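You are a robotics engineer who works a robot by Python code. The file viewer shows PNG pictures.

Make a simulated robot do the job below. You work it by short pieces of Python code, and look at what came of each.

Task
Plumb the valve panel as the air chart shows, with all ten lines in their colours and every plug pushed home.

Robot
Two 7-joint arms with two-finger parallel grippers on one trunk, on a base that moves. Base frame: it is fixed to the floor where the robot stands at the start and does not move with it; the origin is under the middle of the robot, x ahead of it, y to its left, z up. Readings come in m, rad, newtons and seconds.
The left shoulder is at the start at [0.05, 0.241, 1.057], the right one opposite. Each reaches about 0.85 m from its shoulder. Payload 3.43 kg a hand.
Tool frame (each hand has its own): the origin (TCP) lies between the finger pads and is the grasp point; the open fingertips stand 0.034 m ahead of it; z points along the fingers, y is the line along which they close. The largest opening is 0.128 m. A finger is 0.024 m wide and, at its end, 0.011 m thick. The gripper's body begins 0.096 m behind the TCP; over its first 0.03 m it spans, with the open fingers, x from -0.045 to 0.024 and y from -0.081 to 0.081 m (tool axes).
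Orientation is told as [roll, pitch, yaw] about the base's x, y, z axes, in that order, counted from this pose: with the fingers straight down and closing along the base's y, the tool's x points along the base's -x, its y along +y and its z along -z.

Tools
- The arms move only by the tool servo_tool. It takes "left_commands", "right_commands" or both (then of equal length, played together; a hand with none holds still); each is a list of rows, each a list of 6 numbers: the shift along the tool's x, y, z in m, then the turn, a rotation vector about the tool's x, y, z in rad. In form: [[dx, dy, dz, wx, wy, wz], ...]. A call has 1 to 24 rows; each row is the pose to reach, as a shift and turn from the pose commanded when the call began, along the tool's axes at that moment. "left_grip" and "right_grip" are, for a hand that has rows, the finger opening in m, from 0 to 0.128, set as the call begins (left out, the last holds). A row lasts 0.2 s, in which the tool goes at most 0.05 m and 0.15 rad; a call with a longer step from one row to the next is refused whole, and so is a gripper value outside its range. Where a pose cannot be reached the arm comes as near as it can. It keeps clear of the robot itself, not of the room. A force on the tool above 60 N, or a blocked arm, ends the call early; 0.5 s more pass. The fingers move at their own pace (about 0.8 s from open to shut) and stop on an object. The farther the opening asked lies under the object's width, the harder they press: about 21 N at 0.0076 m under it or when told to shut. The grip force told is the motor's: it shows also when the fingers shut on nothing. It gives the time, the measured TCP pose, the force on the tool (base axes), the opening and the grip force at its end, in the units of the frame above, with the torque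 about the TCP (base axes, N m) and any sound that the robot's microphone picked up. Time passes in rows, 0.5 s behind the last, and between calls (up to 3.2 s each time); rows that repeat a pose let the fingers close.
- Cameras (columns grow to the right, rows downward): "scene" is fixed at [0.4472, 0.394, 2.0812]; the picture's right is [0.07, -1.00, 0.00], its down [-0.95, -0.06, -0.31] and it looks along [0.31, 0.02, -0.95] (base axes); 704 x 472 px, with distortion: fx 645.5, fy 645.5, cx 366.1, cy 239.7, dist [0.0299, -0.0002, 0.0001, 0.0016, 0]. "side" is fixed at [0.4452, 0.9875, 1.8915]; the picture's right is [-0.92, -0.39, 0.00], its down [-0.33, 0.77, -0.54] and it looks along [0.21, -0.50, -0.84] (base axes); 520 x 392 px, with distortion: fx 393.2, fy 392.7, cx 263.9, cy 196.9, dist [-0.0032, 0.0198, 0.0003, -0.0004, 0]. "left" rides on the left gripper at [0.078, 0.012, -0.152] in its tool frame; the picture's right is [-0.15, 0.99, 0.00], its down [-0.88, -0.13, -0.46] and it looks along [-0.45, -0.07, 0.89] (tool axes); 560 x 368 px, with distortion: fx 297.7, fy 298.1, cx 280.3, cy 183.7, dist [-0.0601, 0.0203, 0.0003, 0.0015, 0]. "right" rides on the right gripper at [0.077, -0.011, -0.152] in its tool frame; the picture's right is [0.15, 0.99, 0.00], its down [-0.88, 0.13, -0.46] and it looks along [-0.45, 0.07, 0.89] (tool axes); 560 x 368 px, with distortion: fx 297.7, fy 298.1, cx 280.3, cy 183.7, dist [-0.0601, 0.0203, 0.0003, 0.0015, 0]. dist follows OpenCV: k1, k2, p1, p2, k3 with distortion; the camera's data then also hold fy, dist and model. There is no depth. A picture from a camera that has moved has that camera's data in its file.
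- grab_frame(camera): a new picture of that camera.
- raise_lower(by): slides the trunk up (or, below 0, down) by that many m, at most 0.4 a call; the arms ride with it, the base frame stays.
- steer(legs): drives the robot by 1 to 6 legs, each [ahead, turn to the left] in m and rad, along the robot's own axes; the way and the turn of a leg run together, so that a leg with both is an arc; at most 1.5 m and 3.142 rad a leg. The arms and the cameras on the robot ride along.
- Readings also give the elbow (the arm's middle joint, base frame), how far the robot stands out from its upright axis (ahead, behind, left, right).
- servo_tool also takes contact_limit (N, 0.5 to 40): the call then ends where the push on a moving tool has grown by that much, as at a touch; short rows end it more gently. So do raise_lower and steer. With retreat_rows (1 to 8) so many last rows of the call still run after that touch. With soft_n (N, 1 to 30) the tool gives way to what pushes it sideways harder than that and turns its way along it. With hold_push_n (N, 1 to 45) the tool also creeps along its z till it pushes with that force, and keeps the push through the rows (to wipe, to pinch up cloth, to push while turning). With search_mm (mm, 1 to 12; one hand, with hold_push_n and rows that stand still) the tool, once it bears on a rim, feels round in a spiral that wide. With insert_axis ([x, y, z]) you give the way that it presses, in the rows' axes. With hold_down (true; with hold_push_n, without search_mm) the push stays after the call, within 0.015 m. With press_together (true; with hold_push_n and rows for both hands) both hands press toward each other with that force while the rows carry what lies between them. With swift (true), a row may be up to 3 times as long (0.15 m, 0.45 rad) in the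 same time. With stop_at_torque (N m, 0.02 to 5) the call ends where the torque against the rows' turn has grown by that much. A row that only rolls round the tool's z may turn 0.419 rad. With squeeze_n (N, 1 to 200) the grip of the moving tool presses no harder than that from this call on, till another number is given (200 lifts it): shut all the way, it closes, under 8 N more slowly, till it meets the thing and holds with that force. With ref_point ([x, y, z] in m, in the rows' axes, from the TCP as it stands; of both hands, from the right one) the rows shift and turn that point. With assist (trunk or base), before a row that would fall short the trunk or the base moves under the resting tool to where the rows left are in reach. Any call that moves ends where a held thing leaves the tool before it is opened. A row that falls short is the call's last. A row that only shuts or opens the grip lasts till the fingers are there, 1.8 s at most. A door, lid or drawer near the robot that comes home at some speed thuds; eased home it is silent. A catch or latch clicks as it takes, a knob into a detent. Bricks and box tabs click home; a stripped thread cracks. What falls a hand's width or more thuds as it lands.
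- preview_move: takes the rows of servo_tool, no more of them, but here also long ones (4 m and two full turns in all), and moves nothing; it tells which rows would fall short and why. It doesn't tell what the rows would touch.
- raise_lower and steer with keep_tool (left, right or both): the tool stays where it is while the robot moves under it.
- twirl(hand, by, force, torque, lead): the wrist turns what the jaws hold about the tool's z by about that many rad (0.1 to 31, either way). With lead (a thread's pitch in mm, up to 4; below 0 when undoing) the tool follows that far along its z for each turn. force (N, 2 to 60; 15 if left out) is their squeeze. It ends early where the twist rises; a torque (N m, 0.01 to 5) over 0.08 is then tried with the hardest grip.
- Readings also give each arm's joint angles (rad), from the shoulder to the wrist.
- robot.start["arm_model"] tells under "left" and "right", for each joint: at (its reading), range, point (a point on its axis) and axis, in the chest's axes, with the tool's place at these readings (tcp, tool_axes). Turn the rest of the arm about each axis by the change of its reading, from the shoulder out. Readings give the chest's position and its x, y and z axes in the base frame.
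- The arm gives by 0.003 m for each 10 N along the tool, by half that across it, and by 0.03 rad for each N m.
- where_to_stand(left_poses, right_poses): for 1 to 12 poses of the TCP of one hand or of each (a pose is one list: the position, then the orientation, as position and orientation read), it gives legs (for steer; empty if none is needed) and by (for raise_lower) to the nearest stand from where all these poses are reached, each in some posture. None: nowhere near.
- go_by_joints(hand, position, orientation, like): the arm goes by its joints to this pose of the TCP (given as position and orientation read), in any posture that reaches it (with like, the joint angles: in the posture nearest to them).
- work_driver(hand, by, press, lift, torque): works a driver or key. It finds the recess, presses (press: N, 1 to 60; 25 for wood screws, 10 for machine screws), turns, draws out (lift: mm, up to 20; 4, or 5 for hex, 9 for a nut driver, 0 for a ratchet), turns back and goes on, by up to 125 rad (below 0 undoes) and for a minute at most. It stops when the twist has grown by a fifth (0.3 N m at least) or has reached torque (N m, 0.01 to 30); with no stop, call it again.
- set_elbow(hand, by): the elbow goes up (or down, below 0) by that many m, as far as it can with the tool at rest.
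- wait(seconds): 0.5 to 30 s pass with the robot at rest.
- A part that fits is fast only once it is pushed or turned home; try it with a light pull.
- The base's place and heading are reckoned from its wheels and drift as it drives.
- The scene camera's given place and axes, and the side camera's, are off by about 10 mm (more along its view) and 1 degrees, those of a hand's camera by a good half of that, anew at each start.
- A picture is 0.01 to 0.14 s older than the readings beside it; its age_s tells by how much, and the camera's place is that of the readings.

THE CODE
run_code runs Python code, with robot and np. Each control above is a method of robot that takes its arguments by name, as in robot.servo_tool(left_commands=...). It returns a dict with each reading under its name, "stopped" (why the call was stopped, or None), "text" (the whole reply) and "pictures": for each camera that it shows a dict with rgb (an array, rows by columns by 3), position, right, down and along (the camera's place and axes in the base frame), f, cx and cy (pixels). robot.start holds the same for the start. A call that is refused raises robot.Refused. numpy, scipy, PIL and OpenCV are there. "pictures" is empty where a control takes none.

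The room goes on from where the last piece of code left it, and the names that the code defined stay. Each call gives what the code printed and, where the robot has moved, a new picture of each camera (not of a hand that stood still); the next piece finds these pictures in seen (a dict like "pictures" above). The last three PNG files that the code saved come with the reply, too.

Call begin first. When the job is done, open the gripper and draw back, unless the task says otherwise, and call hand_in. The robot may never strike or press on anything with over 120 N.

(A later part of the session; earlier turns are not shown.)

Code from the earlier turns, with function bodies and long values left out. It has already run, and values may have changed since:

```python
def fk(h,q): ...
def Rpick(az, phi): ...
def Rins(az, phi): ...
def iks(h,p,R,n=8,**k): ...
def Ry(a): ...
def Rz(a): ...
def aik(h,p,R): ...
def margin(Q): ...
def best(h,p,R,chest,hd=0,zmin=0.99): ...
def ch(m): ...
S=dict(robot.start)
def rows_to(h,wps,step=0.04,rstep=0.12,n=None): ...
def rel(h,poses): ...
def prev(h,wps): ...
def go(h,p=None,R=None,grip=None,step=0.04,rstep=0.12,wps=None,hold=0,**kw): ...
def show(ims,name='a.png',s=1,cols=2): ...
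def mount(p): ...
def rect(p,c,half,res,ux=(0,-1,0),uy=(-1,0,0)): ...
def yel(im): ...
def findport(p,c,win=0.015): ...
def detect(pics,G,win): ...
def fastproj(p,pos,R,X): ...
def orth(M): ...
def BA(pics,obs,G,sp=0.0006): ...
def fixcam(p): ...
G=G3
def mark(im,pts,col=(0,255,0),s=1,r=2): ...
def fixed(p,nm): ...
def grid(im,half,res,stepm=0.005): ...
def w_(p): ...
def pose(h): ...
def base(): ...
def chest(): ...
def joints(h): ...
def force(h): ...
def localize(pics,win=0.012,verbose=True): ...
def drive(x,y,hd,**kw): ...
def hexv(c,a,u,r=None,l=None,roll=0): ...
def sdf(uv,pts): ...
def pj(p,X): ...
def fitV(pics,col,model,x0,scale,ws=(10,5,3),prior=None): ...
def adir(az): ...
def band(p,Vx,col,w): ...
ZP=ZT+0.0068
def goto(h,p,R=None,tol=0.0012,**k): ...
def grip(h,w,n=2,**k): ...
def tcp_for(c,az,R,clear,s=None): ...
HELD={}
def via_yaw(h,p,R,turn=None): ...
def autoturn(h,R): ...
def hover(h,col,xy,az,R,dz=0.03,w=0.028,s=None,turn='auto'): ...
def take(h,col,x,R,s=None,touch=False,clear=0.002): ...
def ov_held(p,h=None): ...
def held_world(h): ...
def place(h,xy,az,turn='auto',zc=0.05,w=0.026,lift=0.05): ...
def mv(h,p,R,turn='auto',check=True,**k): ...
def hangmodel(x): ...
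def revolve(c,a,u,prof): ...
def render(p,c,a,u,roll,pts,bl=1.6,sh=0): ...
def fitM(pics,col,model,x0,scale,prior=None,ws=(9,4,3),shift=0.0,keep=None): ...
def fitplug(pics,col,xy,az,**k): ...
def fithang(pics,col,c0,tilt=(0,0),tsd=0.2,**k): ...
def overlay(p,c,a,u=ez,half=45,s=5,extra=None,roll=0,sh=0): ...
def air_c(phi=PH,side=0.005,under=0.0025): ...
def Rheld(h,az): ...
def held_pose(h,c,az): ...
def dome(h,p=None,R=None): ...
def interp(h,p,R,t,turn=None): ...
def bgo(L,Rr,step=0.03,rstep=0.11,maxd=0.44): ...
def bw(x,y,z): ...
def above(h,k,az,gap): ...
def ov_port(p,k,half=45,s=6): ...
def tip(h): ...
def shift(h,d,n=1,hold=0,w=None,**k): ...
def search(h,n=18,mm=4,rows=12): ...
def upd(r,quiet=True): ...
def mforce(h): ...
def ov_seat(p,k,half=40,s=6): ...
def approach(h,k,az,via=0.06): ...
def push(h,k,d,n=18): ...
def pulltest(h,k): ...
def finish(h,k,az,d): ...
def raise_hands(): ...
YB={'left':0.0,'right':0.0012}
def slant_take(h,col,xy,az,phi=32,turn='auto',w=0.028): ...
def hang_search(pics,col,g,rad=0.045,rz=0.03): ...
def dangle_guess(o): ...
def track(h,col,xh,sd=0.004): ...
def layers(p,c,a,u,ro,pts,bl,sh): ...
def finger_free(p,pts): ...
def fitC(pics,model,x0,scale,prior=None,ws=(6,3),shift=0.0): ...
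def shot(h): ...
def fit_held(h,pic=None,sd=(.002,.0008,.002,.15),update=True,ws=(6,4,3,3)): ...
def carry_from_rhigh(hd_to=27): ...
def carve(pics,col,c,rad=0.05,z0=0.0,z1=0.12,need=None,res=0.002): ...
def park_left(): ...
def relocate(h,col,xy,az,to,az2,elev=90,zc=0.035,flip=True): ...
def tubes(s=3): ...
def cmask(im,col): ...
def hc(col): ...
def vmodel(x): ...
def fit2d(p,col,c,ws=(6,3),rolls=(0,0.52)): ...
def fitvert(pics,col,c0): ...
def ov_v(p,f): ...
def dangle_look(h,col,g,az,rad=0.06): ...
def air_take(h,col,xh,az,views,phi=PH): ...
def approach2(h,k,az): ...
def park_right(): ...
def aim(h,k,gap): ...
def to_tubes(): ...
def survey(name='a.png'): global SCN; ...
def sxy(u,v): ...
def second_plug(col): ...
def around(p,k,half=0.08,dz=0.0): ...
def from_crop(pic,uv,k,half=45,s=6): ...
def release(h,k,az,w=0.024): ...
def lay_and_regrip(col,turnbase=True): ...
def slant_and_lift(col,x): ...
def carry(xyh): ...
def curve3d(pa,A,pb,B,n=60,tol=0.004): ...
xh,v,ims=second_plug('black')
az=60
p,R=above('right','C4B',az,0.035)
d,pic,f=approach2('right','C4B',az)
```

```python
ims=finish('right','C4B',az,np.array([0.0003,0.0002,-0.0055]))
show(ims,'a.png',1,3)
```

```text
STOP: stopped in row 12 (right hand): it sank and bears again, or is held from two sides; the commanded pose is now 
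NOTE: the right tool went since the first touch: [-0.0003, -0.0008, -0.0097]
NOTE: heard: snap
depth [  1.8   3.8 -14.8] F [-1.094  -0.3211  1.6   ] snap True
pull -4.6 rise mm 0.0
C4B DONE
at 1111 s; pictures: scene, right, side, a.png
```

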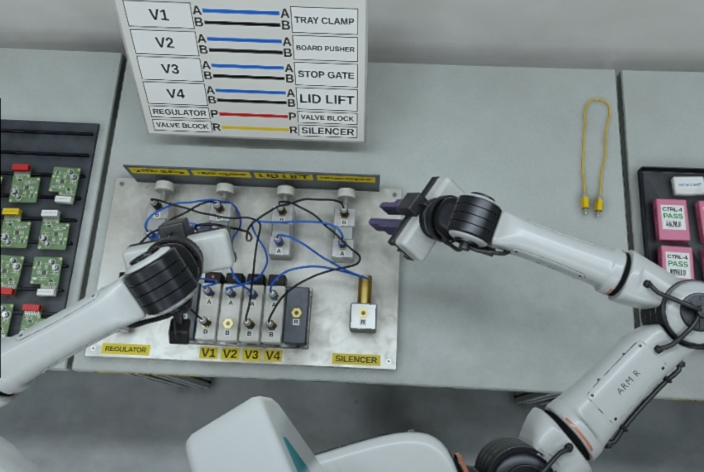

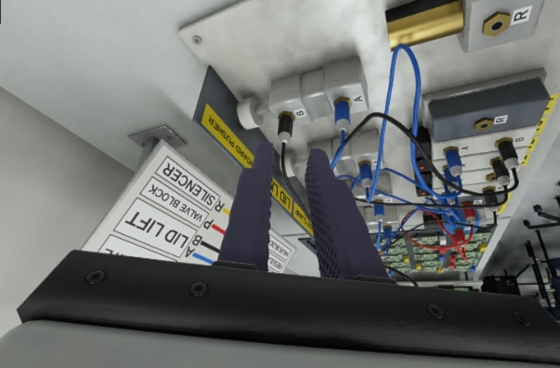

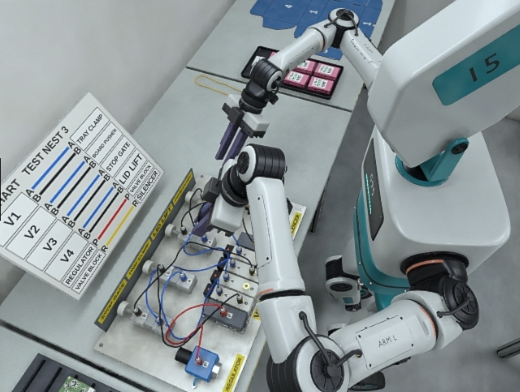

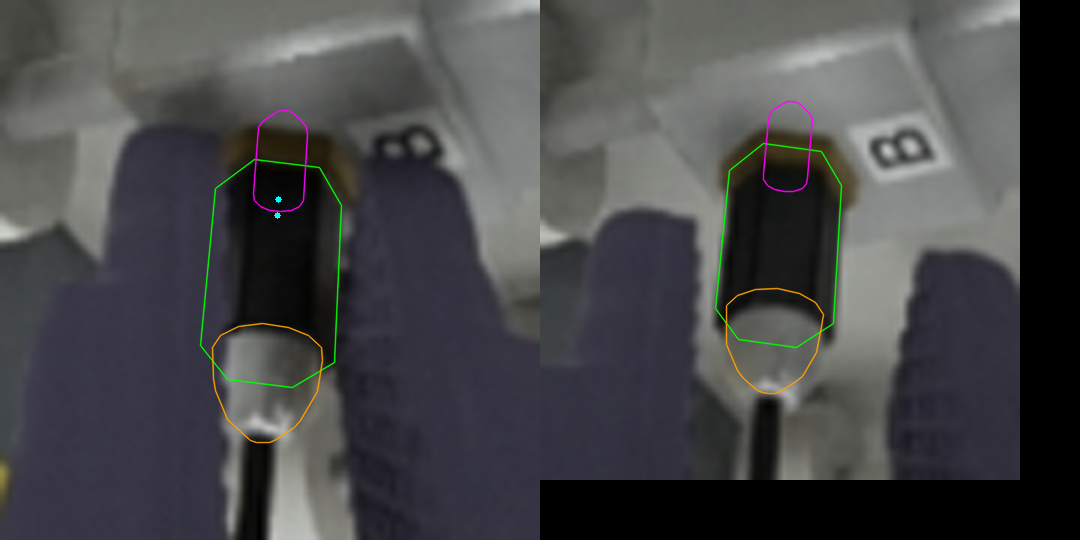

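```python
park_right()
az=3
print(np.linalg.norm(G['V2B']-G['C4B']))
p,R=above('left','V2B',az,0.13)
print(prev('left',[(p,R),(p-[0,0,0.145],R)]))
mv('left',p,R,step=0.02,hold=1)
pic=shot('left');localize([pic,shot('right')],0.012);show([pic['rgb']],'a.png',2,1)
```

```text
0.2969079728744478
every row is in reach
localize ['V2B', 'R', 'SilR', 'R', 'SilR'] corr [-0.0001 -0.002   0.0007] res mm 1.2 base [ 0.3031  0.4115 19.9343]
at 1116 s; pictures: scene, right, left, side, a.png
```

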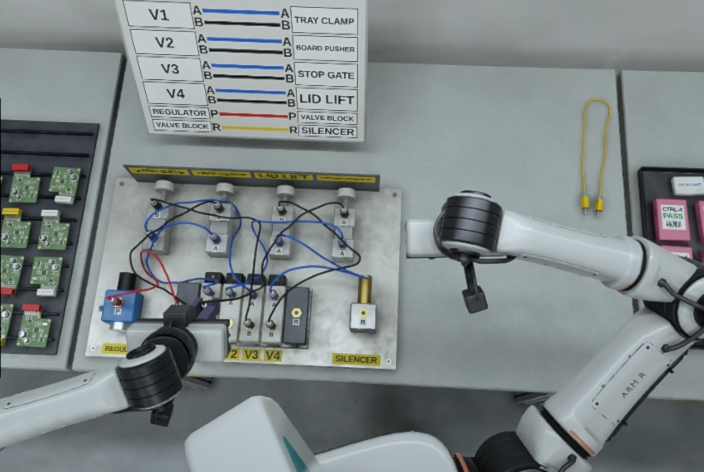

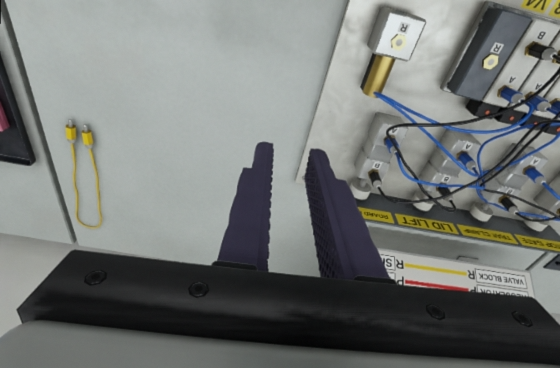

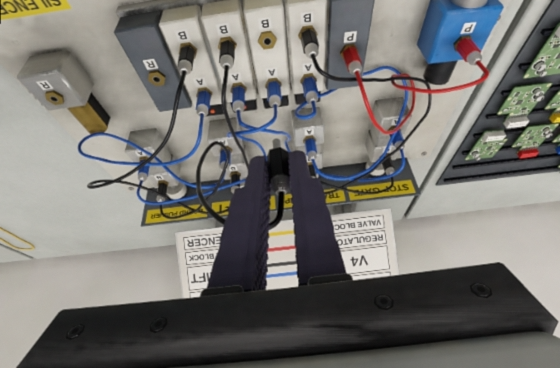

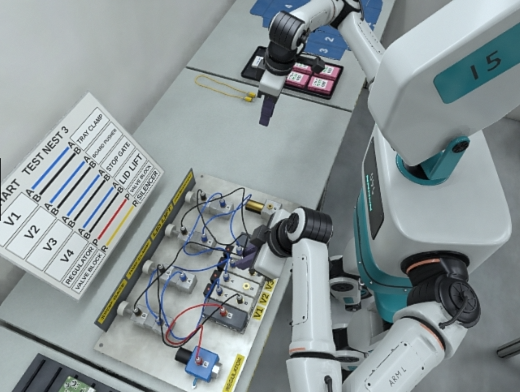

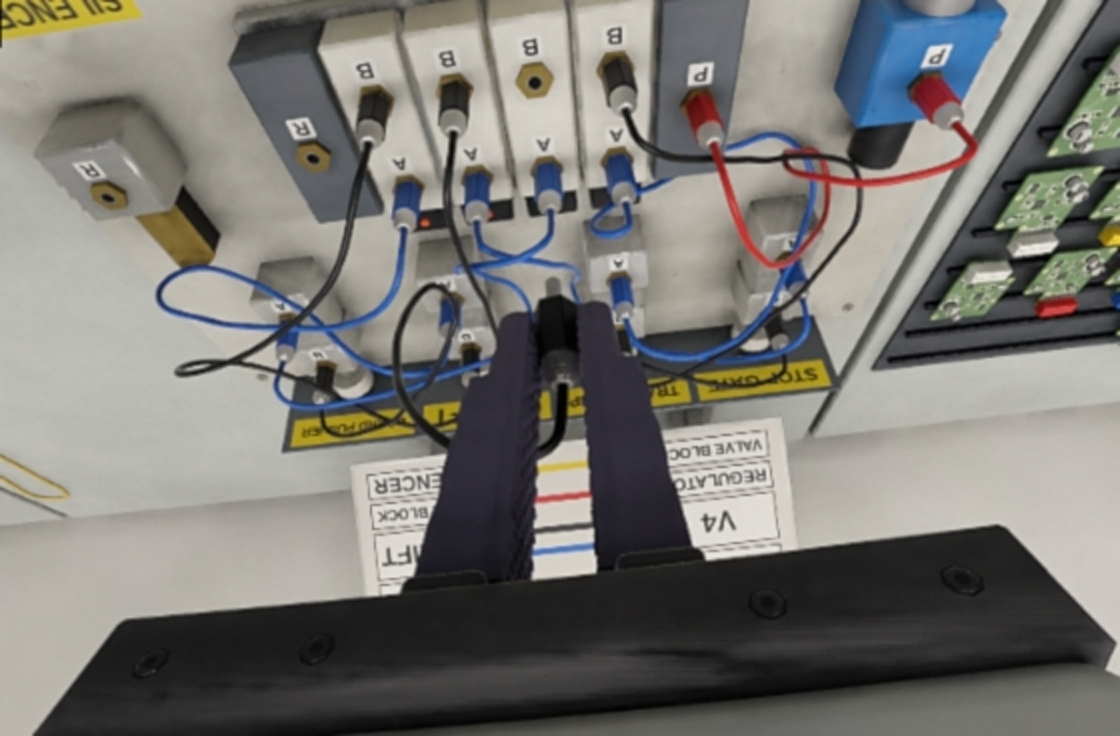

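```python
go('left',*above('left','V2B',az,0.04),step=0.015)
d,pic,f=approach2('left','V2B',az)
show([ov_port(pic,'V2B'),pic['rgb']],'a.png',1,2); print(force('left'))
```

```text
aim V2B score 0.9 n 2 dev [-1.4 -0.2] move mm [-1.7  0.  -3.8]
aim V2B score 0.84 n 2 dev [0.5 0.1] move mm [ 1.8 -0.8 -6.2]
[0.4879 0.6098 0.1   ]
at 1119 s; pictures: scene, left, side, a.png
```

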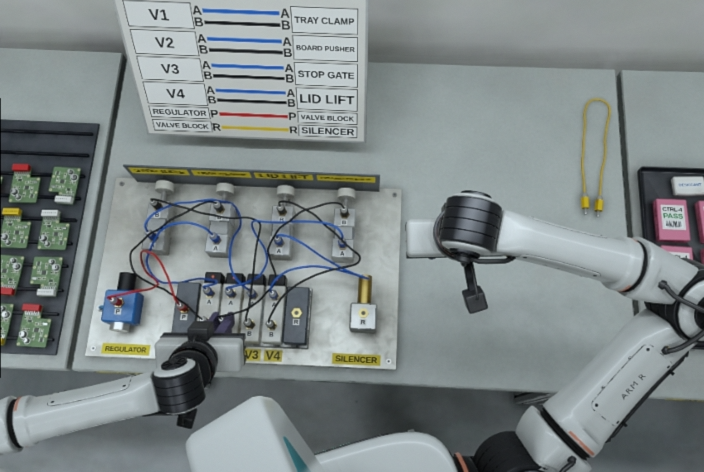

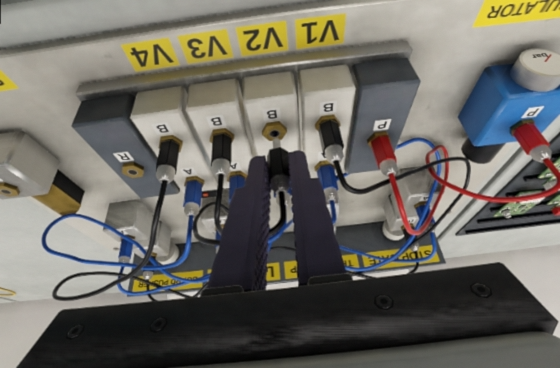

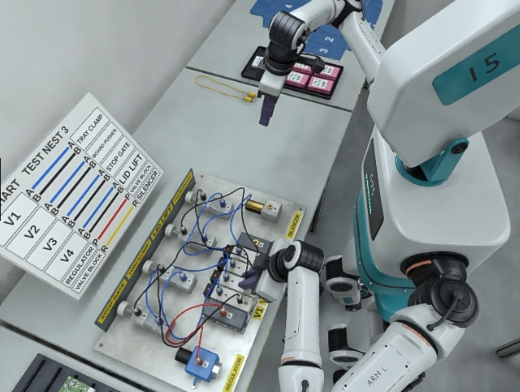

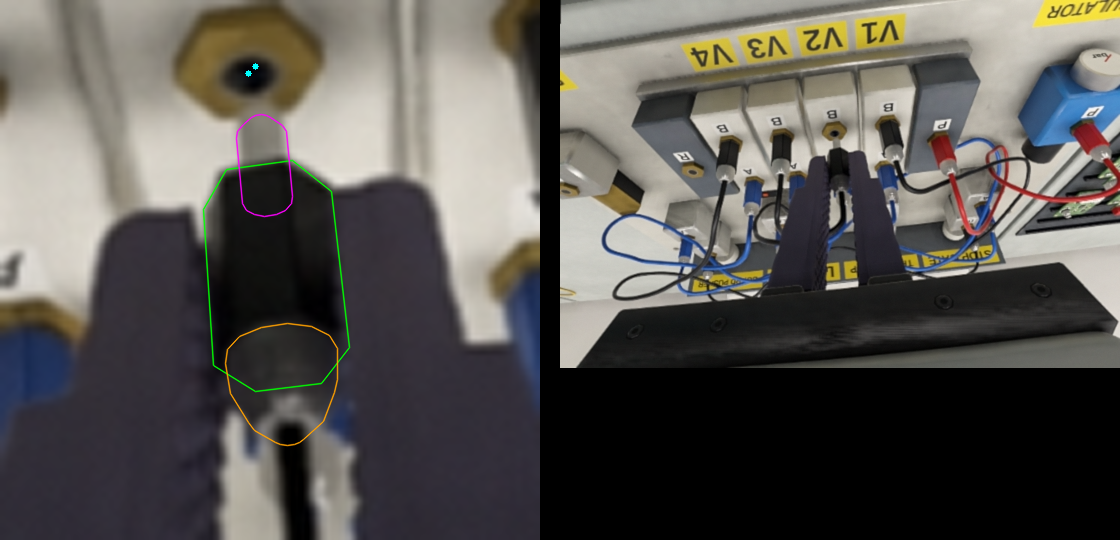

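```python
ims=finish('left','V2B',az,d)
show(ims,'a.png',1,3)
```

```text
STOP: stopped in row 12 (left hand): it sank and bears again, or is held from two sides; the commanded pose is now t
NOTE: the left tool went since the first touch: [-0.0003, 0.0002, -0.0067]
NOTE: heard: snap
depth [  0.5  -1.2 -12.6] F [-0.6919 -0.4139  1.9   ] snap True
pull -5.6 rise mm -0.1
NOTE: left hand out of reach, approached as far as the arm can: row 2 (row 2: joint 4 at its end (1 is at the shoulder); short by 0.008 m and 0.0 rad)
OFF left 0.085 0.0
V2B DONE
at 1129 s; pictures: scene, left, side, a.png
```

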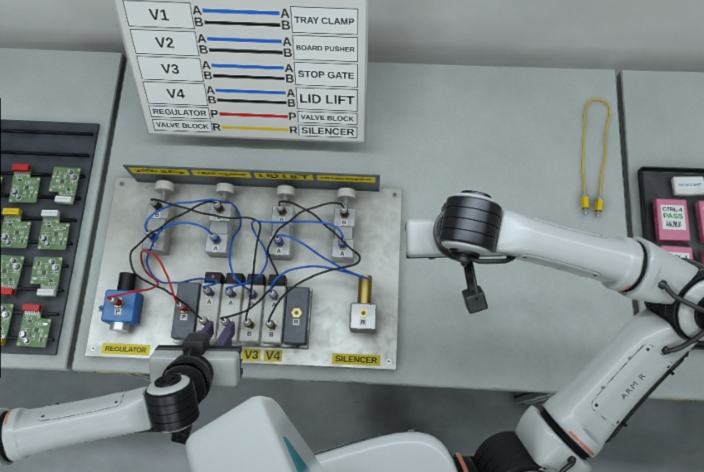

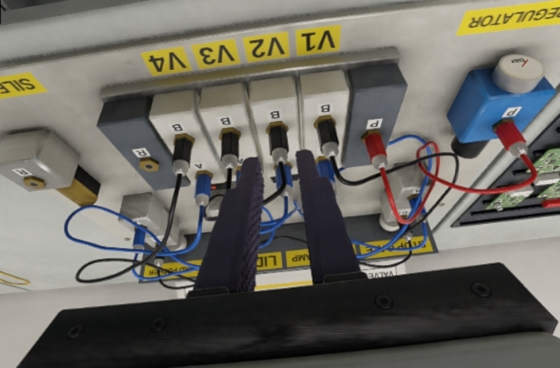

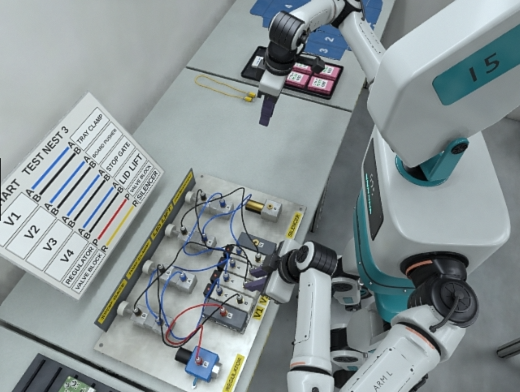

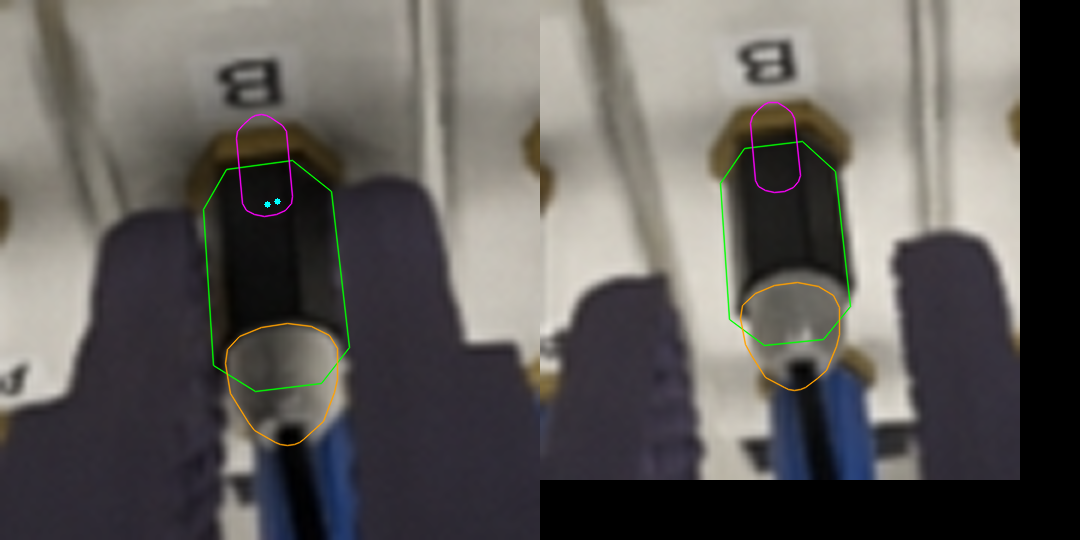

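```python
p,R=pose('left');print(p,joints('left'),chest())
w=[(p+[0.003,0,0.04],R),(p+[0.012,0.005,0.12],R)]
t=prev('left',w);print(t)
if 'every row' in t: go('left',wps=w,step=0.015)
print(pose('left')[0])
```

```text
[0.6143 0.6598 0.9913] [ 1.686  0.855 -1.721  2.512 -2.117  1.37  -1.707] [0.2986 0.4123 1.1997]
every row is in reach
[0.6264 0.6648 1.1102]
at 1131 s; pictures: scene, left, side
```

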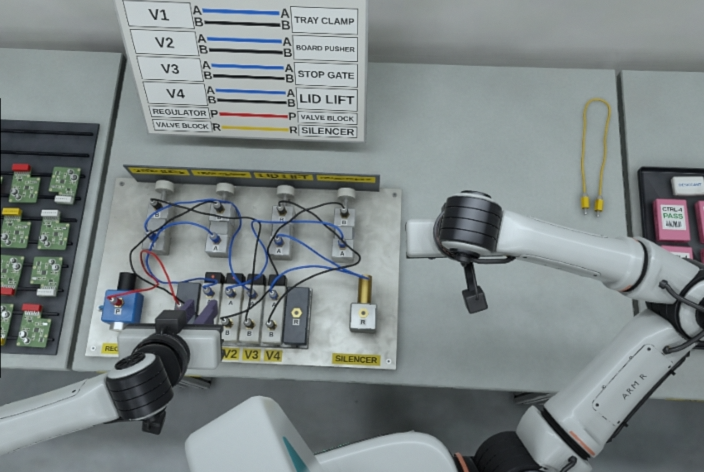

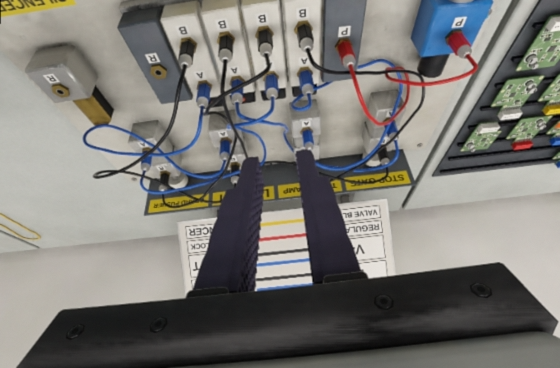

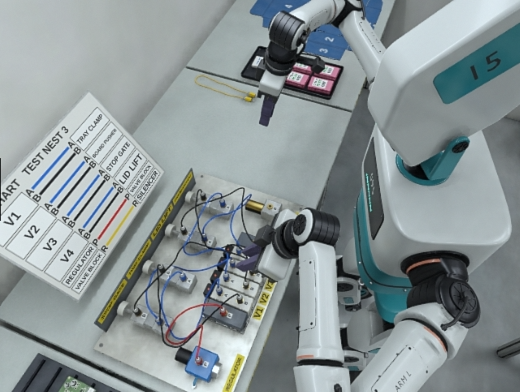

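```python
mv('left',bw(0.38,0.24,1.2),Rins(20,10),step=0.03)
mv('right',[0.82,0.05,1.08],Rins(0,10),step=0.03,hold=1)
pic=shot('right');ims=[];XY=[]
for xy,a in (((0.940,-0.005),176),((0.937,-0.034),176)):
    x,e=fitplug(pic,'yellow',xy,a);print(x,e);XY.append(x);ims.append(overlay(pic,np.r_[x[:2],ZP],adir(x[2])))
    R=Rpick(x[2],100);p=tcp_for(x,x[2],R,0.002)
    print(prev('right',via_yaw('right',p+[0,0,0.07],R,None)+[(p,R)])[:400])
print(joints('right'),base());show(ims,'a.png')
```

```text
[  0.9403  -0.0038 181.119 ] 0.09752350048173504
every row is in reach
[  0.9363  -0.0303 172.6013] 0.0997459416886529
every row is in reach
[ 1.946  1.632 -1.564  1.857 -1.583  1.792 -2.583] [ 0.3031  0.4115 19.9343]
at 1135 s; pictures: scene, right, left, side, a.png
```

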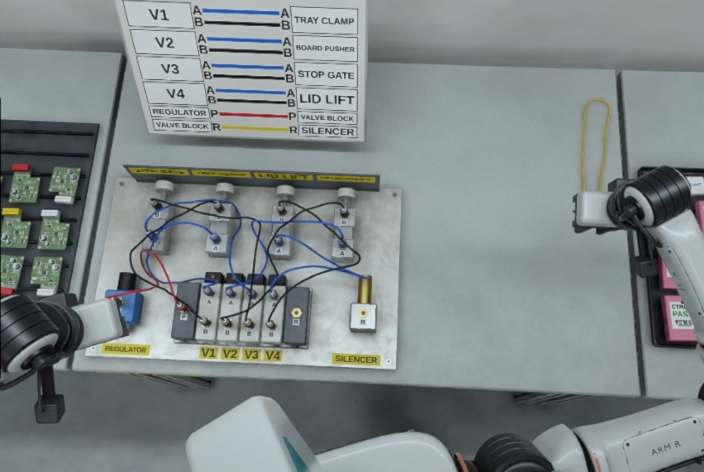

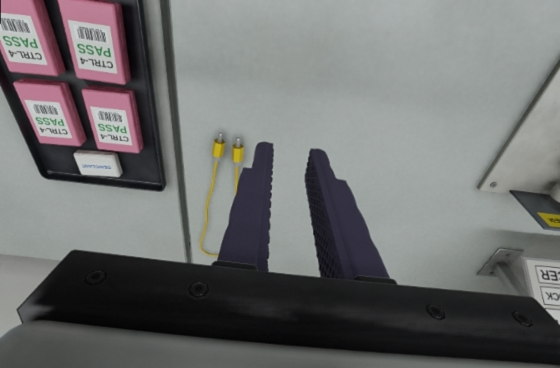

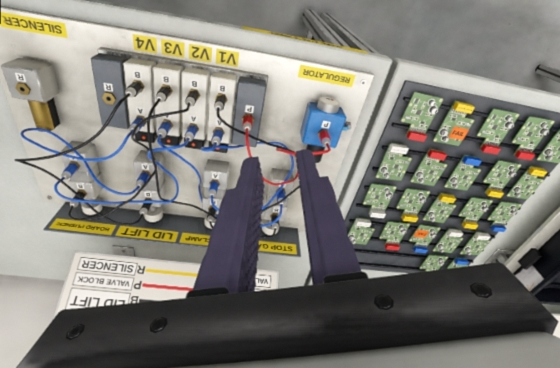

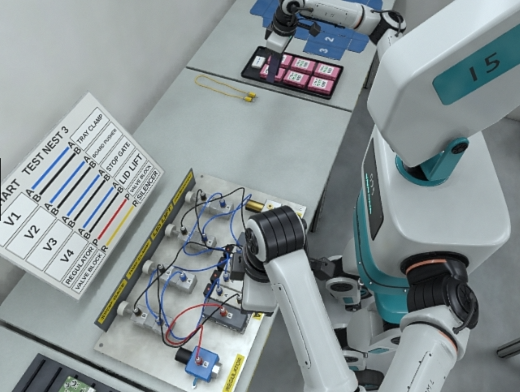

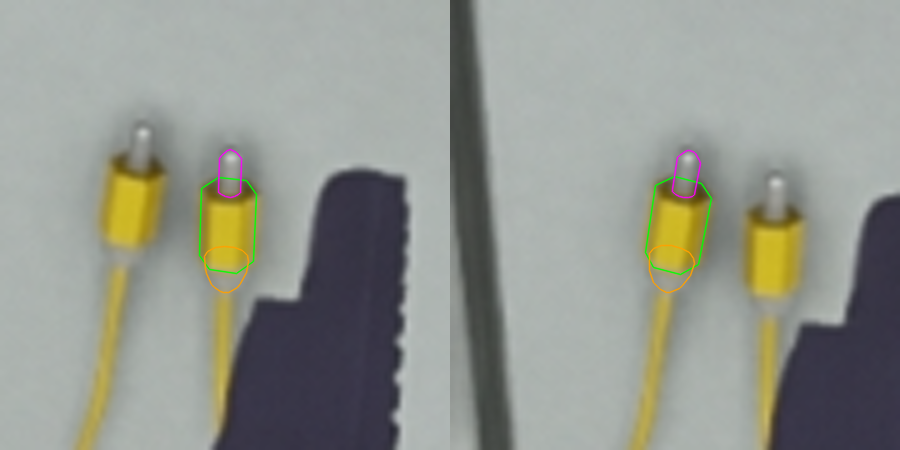

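```python
x,pic=hover('right','yellow',XY[0][:2],XY[0][2],Rpick(178,100),w=0.022)
x2,e=fitplug(pic,'yellow',XY[1][:2],XY[1][2]);print(x2,e)
show([overlay(pic,np.r_[x[:2],ZP],adir(x[2]))],'a.png');print(joints('right'),S['right_gripper_width'],YB)
```

```text
OFF right 0.0034 0.003
plug [  0.9404  -0.0034 182.385 ] rms 0.12 moved mm [0.1 0.4]
[  0.9365  -0.0304 171.9284] 0.09994333846909163
[ 1.599  1.396 -1.742  1.312 -1.583  1.265 -2.833] 0.0219 {'left': 0.0, 'right': 0.0012}
at 1138 s; pictures: scene, right, side, a.png
```

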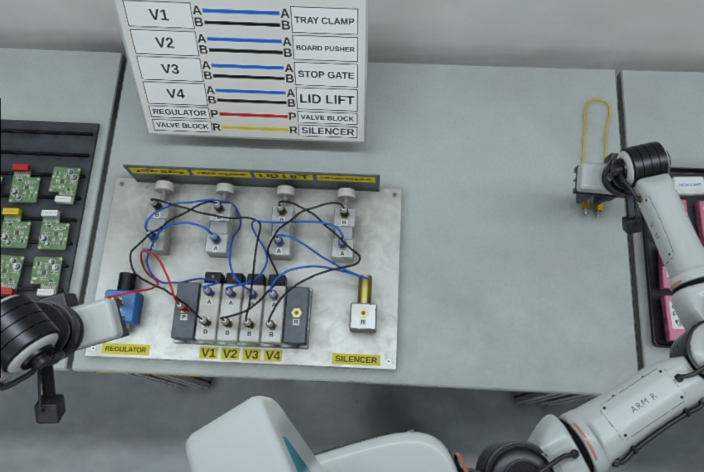

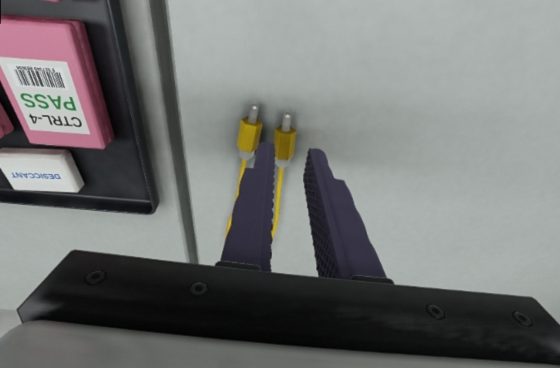

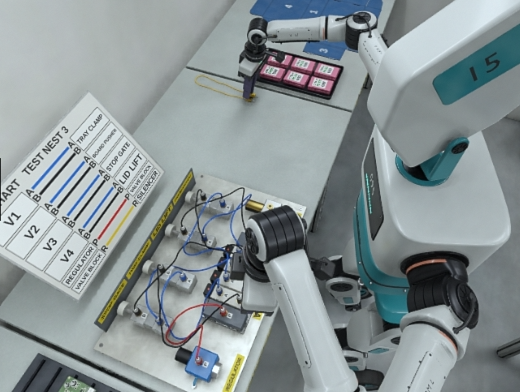

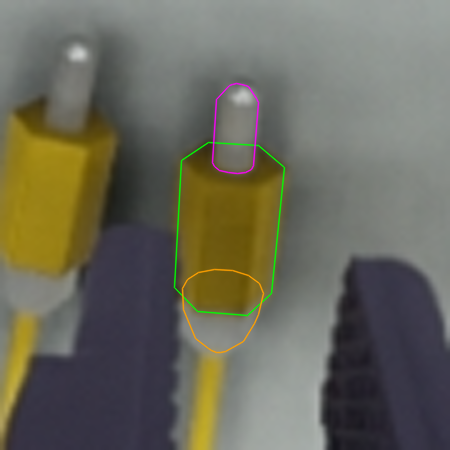

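```python
R=Rpick(178,100);p=tcp_for(x,178,R,0.001)+[0,0.0019,0]
goto('right',p+[0,0,0.018],R,step=0.01,tol=0.0009)
r=go('right',p,R,step=0.002,contact_limit=5)
print(pose('right')[0]-p,force('right'))
pic=shot('right');xx,e=fitplug(pic,'yellow',x[:2],x[2]);print(xx)
show([overlay(pic,np.r_[xx[:2],ZP],adir(xx[2]))],'a.png')
```

```text
[-0.0004  0.0003  0.0001] [ 0.6278 -1.3878 -0.4   ]
[  0.9399  -0.0016 180.0091]
at 1142 s; pictures: scene, right, side, a.png
```

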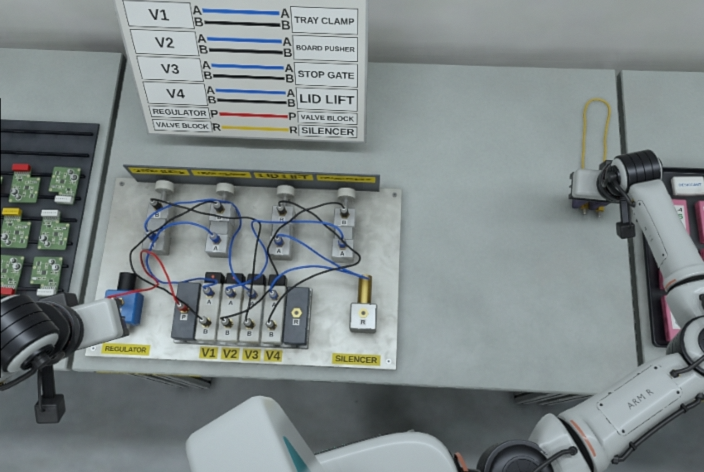

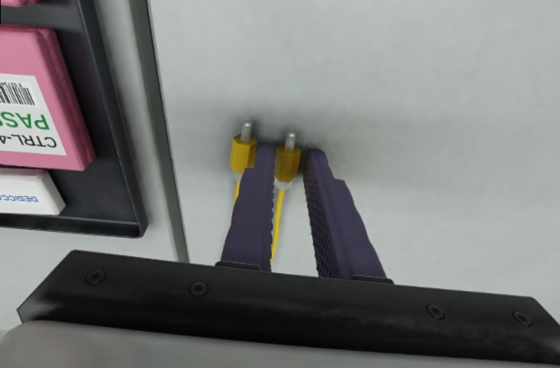

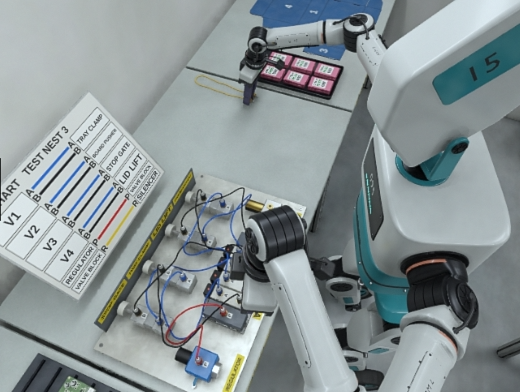

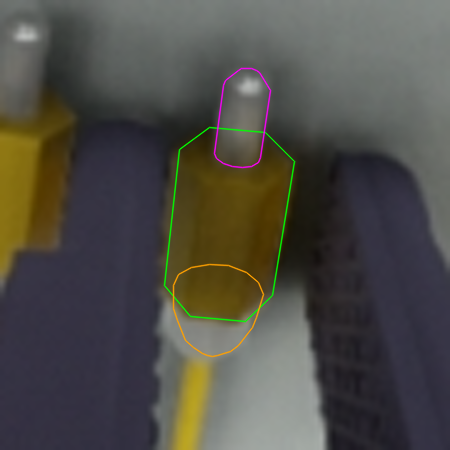

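```python
grip('right',0.0,3);p1,R1=pose('right')
ct=R1.T@(np.r_[xx[:2],ZP]-p1);ct[1]=0;at=R1.T@adir(178);at[1]=0;at/=np.linalg.norm(at)
HELD['right']=dict(c=ct,a=at,col='yellow');print(S['right_gripper_width'],S['right_grip_force'],ct,at)
go('right',p1+[0,0.005,0.08],step=0.02)
mv('right',[0.92,0.06,1.10],Rpick(125,85),step=0.02)
mv('right',[0.92,0.08,1.22],Rpick(80,55),step=0.02)
mv('right',[0.92,0.08,1.31],Rpick(50,30),step=0.015)
mv('right',[0.92,0.08,1.46],Rpick(35,15),step=0.008)
print(joints('right'),S['right_gripper_width'])
```

```text
0.015 21.0 [-0.0002  0.      0.0304] [ 0.9837  0.     -0.18  ]
OFF right 0.0032 0.0
[ 2.34   1.36  -1.26   1.293 -1.363  1.372 -0.199] 0.015
at 1156 s; pictures: scene, right, side
```

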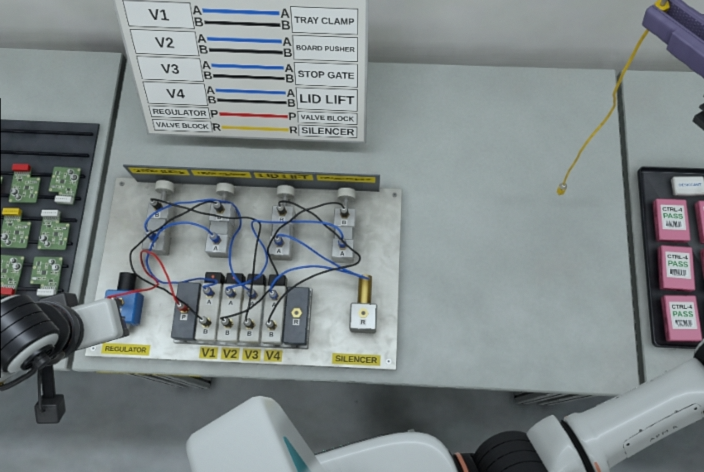

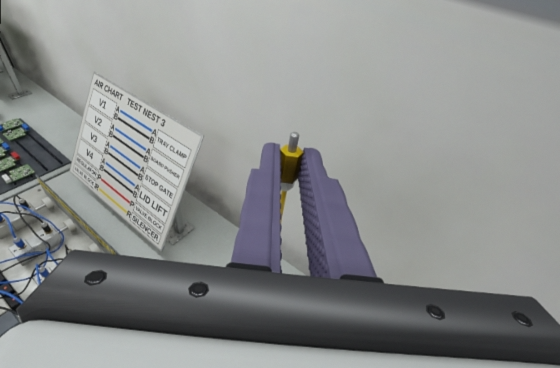

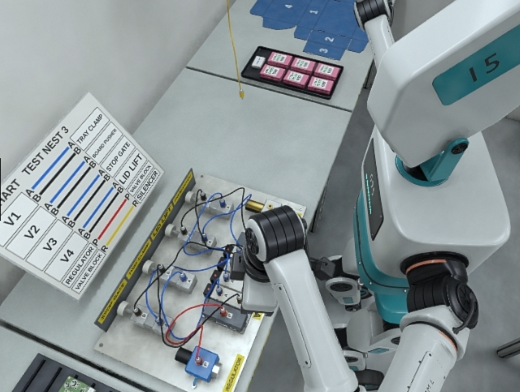

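```python
mv('right',[0.85,0.16,1.46],Rpick(40,15),step=0.015)
drive(*base()[:2],0)
mv('left',bw(0.36,0.2,1.2),Rins(0,10),step=0.03,hold=1)
localize([shot('left')],0.014)
mv('right',[0.66,-0.04,1.45],Rpick(20,15),step=0.01);upd(robot.wait(seconds=6))
x,ims=lay_and_regrip('yellow',turnbase=False)
show(ims,'a.png')
```

```text
base [0.3008 0.4115 0.9694]
localize ['R'] corr [ 0.0017 -0.0014 -0.003 ] res mm 0.02 base [0.3025 0.41   0.7956]
OFF right 0.0032 0.003
placed F [ 0.0101 -0.5999 -0.4   ]
laid [ 0.86    0.307  73.6697] 0.09
at 1187 s; pictures: scene, right, left, side, a.png
```

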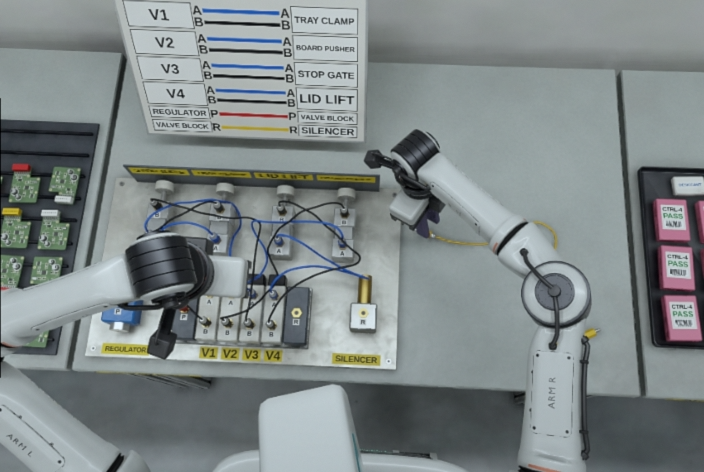

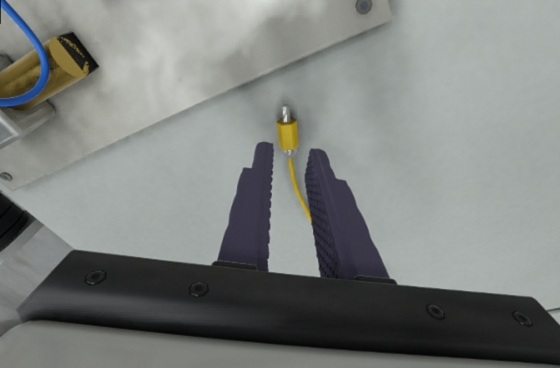

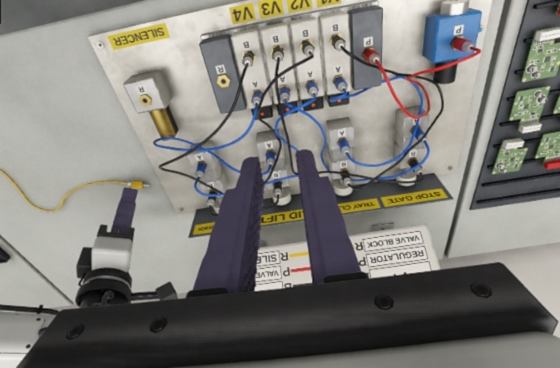

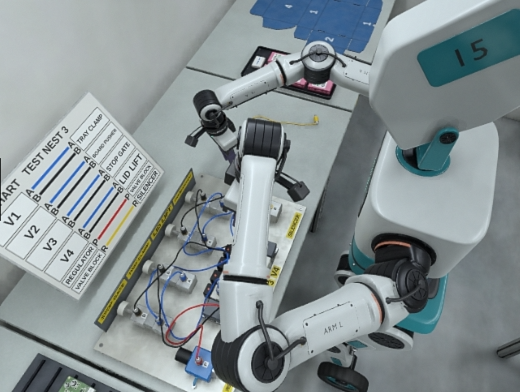

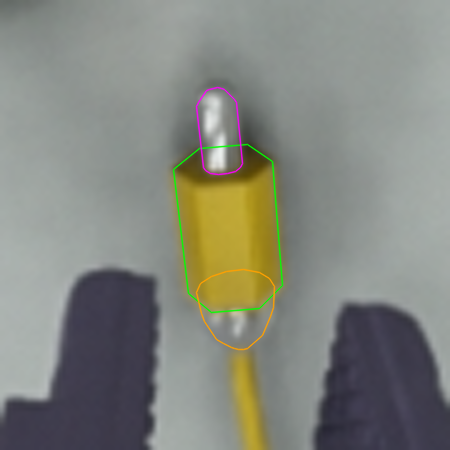

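```python
localize([shot('left'),shot('right')],0.014)
mv('left',bw(0.40,0.28,1.2),Rins(0,20),step=0.03)
x,e=fitplug(shot('right'),'yellow',x[:2],x[2]);print(x)
ims=slant_and_lift('yellow',x)
show(ims,'a.png',1,3)
```

```text
localize ['R'] corr [-0.0007 -0.0001  0.0002] res mm 0.01 base [0.3018 0.4099 0.8058]
[ 0.8593  0.3069 73.6117]
plug [ 0.8588  0.3067 73.5463] rms 0.09 moved mm [-0.5 -0.3]
STOP: stopped in row 11 (right hand): the force on the tool changed by as much as was asked; the commanded pose now 
touch dz mm -0.5
in tool [-0.0046  0.0028  0.0335] [0.5344 0.002  0.8452] rms 0.1 s mm -3.5
grip 0.0147 21.4
[ 1.122  0.923 -1.391  1.524 -0.901  0.716 -1.185]
at 1206 s; pictures: scene, right, left, side, a.png
```

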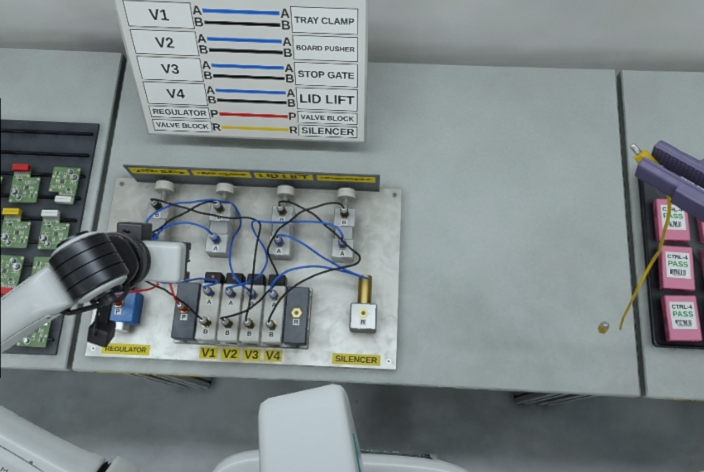

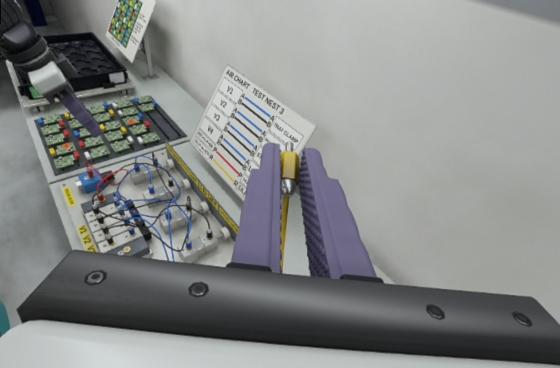

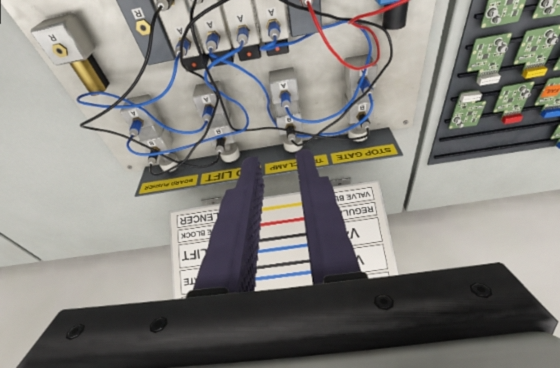

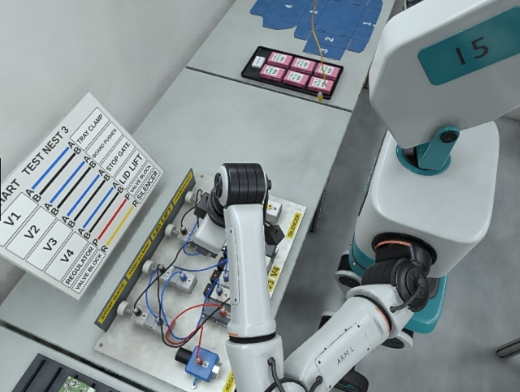

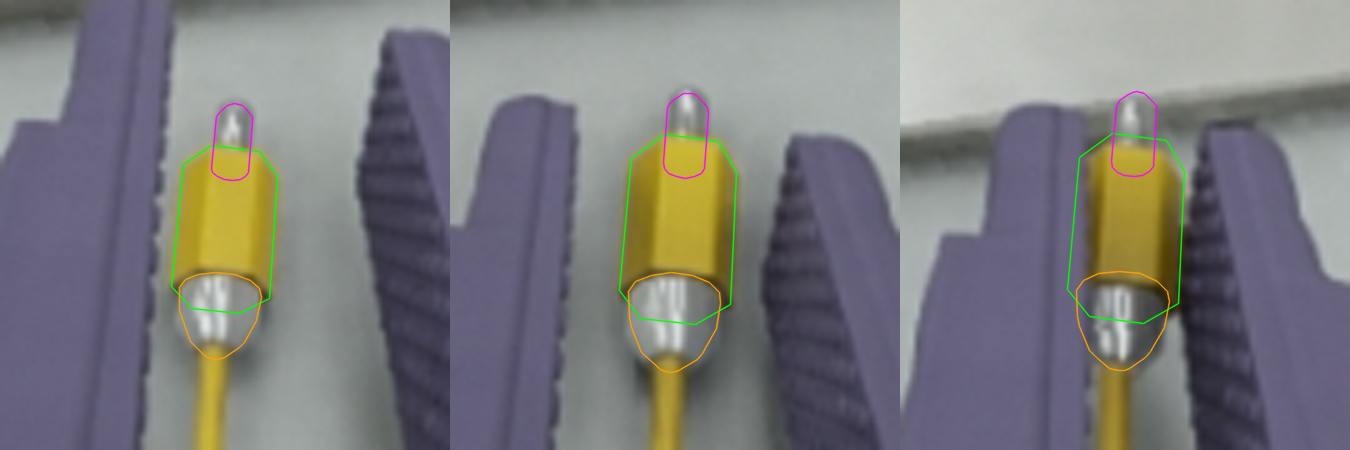

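```python
upd(robot.wait(seconds=4))
xh,v,ims=second_plug('yellow')
show(ims,'a.png')
print(HELD.keys())
```

```text
OFF left 0.0045 0.003
search [0.7441 0.2942 0.9954] [0.8007 0.8101] fit [0.7432 0.2947 0.996  0.337 ] 0.08 ray err mm [0.5 0.5] vs guess mm [ -7. -10.  -1.]
in tool err mm [ 0.6 -0.3 -1. ] rms 0.11 ray err [0.3 0.6 0.8 0.6]
grip 0.0149 21.0
dict_keys(['right', 'left'])
at 1231 s; pictures: scene, right, left, side, a.png
```

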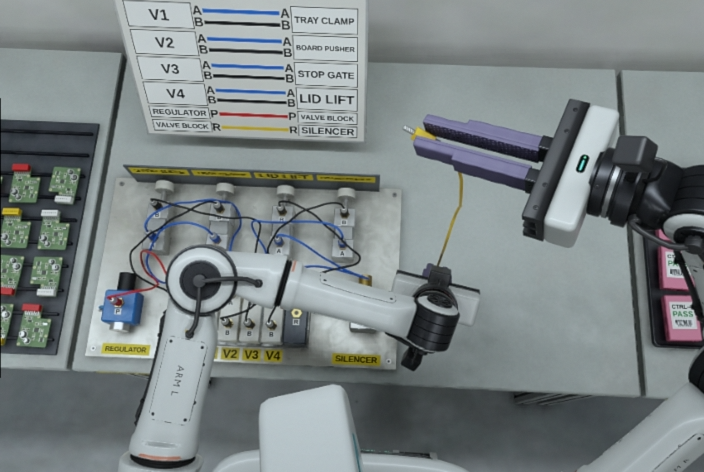

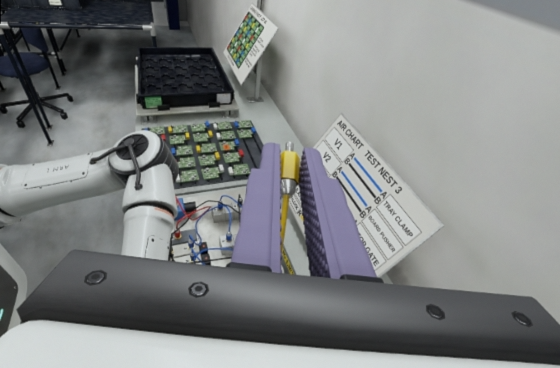

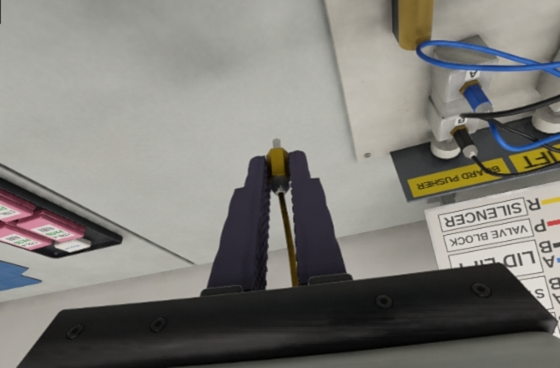

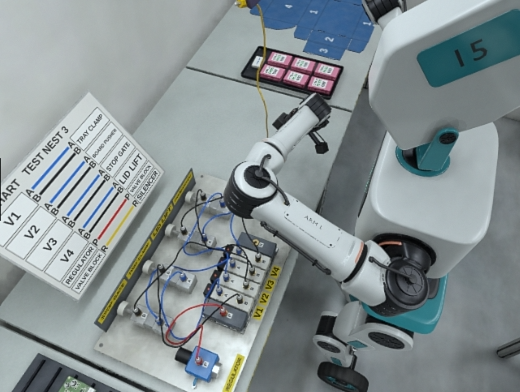

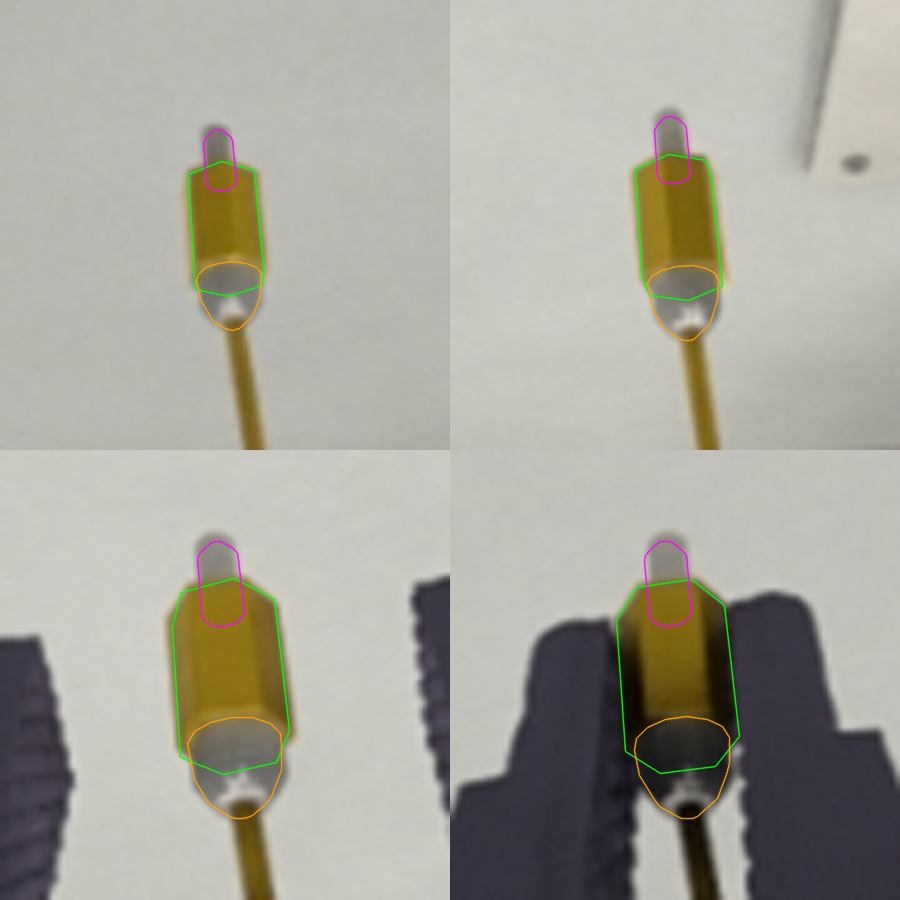

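```python
HELD['left']['c']+=[0.0004,0.0003,0]
print(base(),chest())
for bx,hd in ((0.30,0),(0.24,0),(0.20,0),(0.30,20),(0.24,15),(0.2,15)):
    c=np.array([bx,0.41,chest()[2]]);s='%.2f %d  '%(bx,hd)
    for h,k,azs in (('right','SilR',(-30,0,20,40,60,80)),('left','R',(-20,0,20,40))):
        s+=h+' '+' '.join('%d:%.2f'%(a,min(best(h,*above(h,k,a,g),c,hd)[0] for g in (-0.012,0.13))) for a in azs)+' | '
    print(s)
```

```text
[0.3018 0.4098 0.8058] [0.302  0.4107 1.1997]
0.30 0  right -30:0.27 0:0.31 20:0.19 40:0.16 60:0.23 80:0.37 | left -20:-0.03 0:0.01 20:0.12 40:0.27 | 
0.24 0  right -30:0.33 0:0.47 20:0.36 40:0.35 60:0.44 80:0.60 | left -20:0.17 0:0.20 20:0.30 40:0.45 | 
0.20 0  right -30:0.36 0:0.58 20:0.49 40:0.49 60:0.59 80:0.77 | left -20:0.32 0:0.34 20:0.43 40:0.51 | 
0.30 20  right -30:0.34 0:0.07 20:-0.07 40:-0.12 60:-0.07 80:0.06 | left -20:0.27 0:0.29 20:0.39 40:0.40 | 
0.24 15  right -30:0.48 0:0.25 20:0.14 40:0.12 60:0.19 80:0.35 | left -20:0.41 0:0.43 20:0.53 40:0.47 | 
0.20 15  right -30:0.49 0:0.35 20:0.25 40:0.24 60:0.33 80:0.50 | left -20:0.57 0:0.58 20:0.59 40:0.44 |
at 1231 s; pictures: none, as the robot has not moved
```

```python
carry((0.21,0.41,4))
print(base())
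az=10
bgo(above('left','R',az,0.13),held_pose('right',[0.69,0.27,1.10],30),step=0.025)
pl=shot('left');pr=shot('right');localize([pl,pr],0.014)
show([pl['rgb'],pr['rgb']],'a.png',1.7,2)
```

```text
base [0.2072 0.406  3.6133]
localize ['SilR'] corr [-0.0009  0.0013  0.0024] res mm 0.02 base [0.2063 0.4073 3.7536]
[0.2063 0.4073 3.7536]
localize ['R', 'SilR', 'SilR'] corr [ 0.0001  0.0029 -0.0072] res mm 0.58 base [0.2065 0.4103 3.342 ]
at 1244 s; pictures: scene, right, left, side, a.png
```

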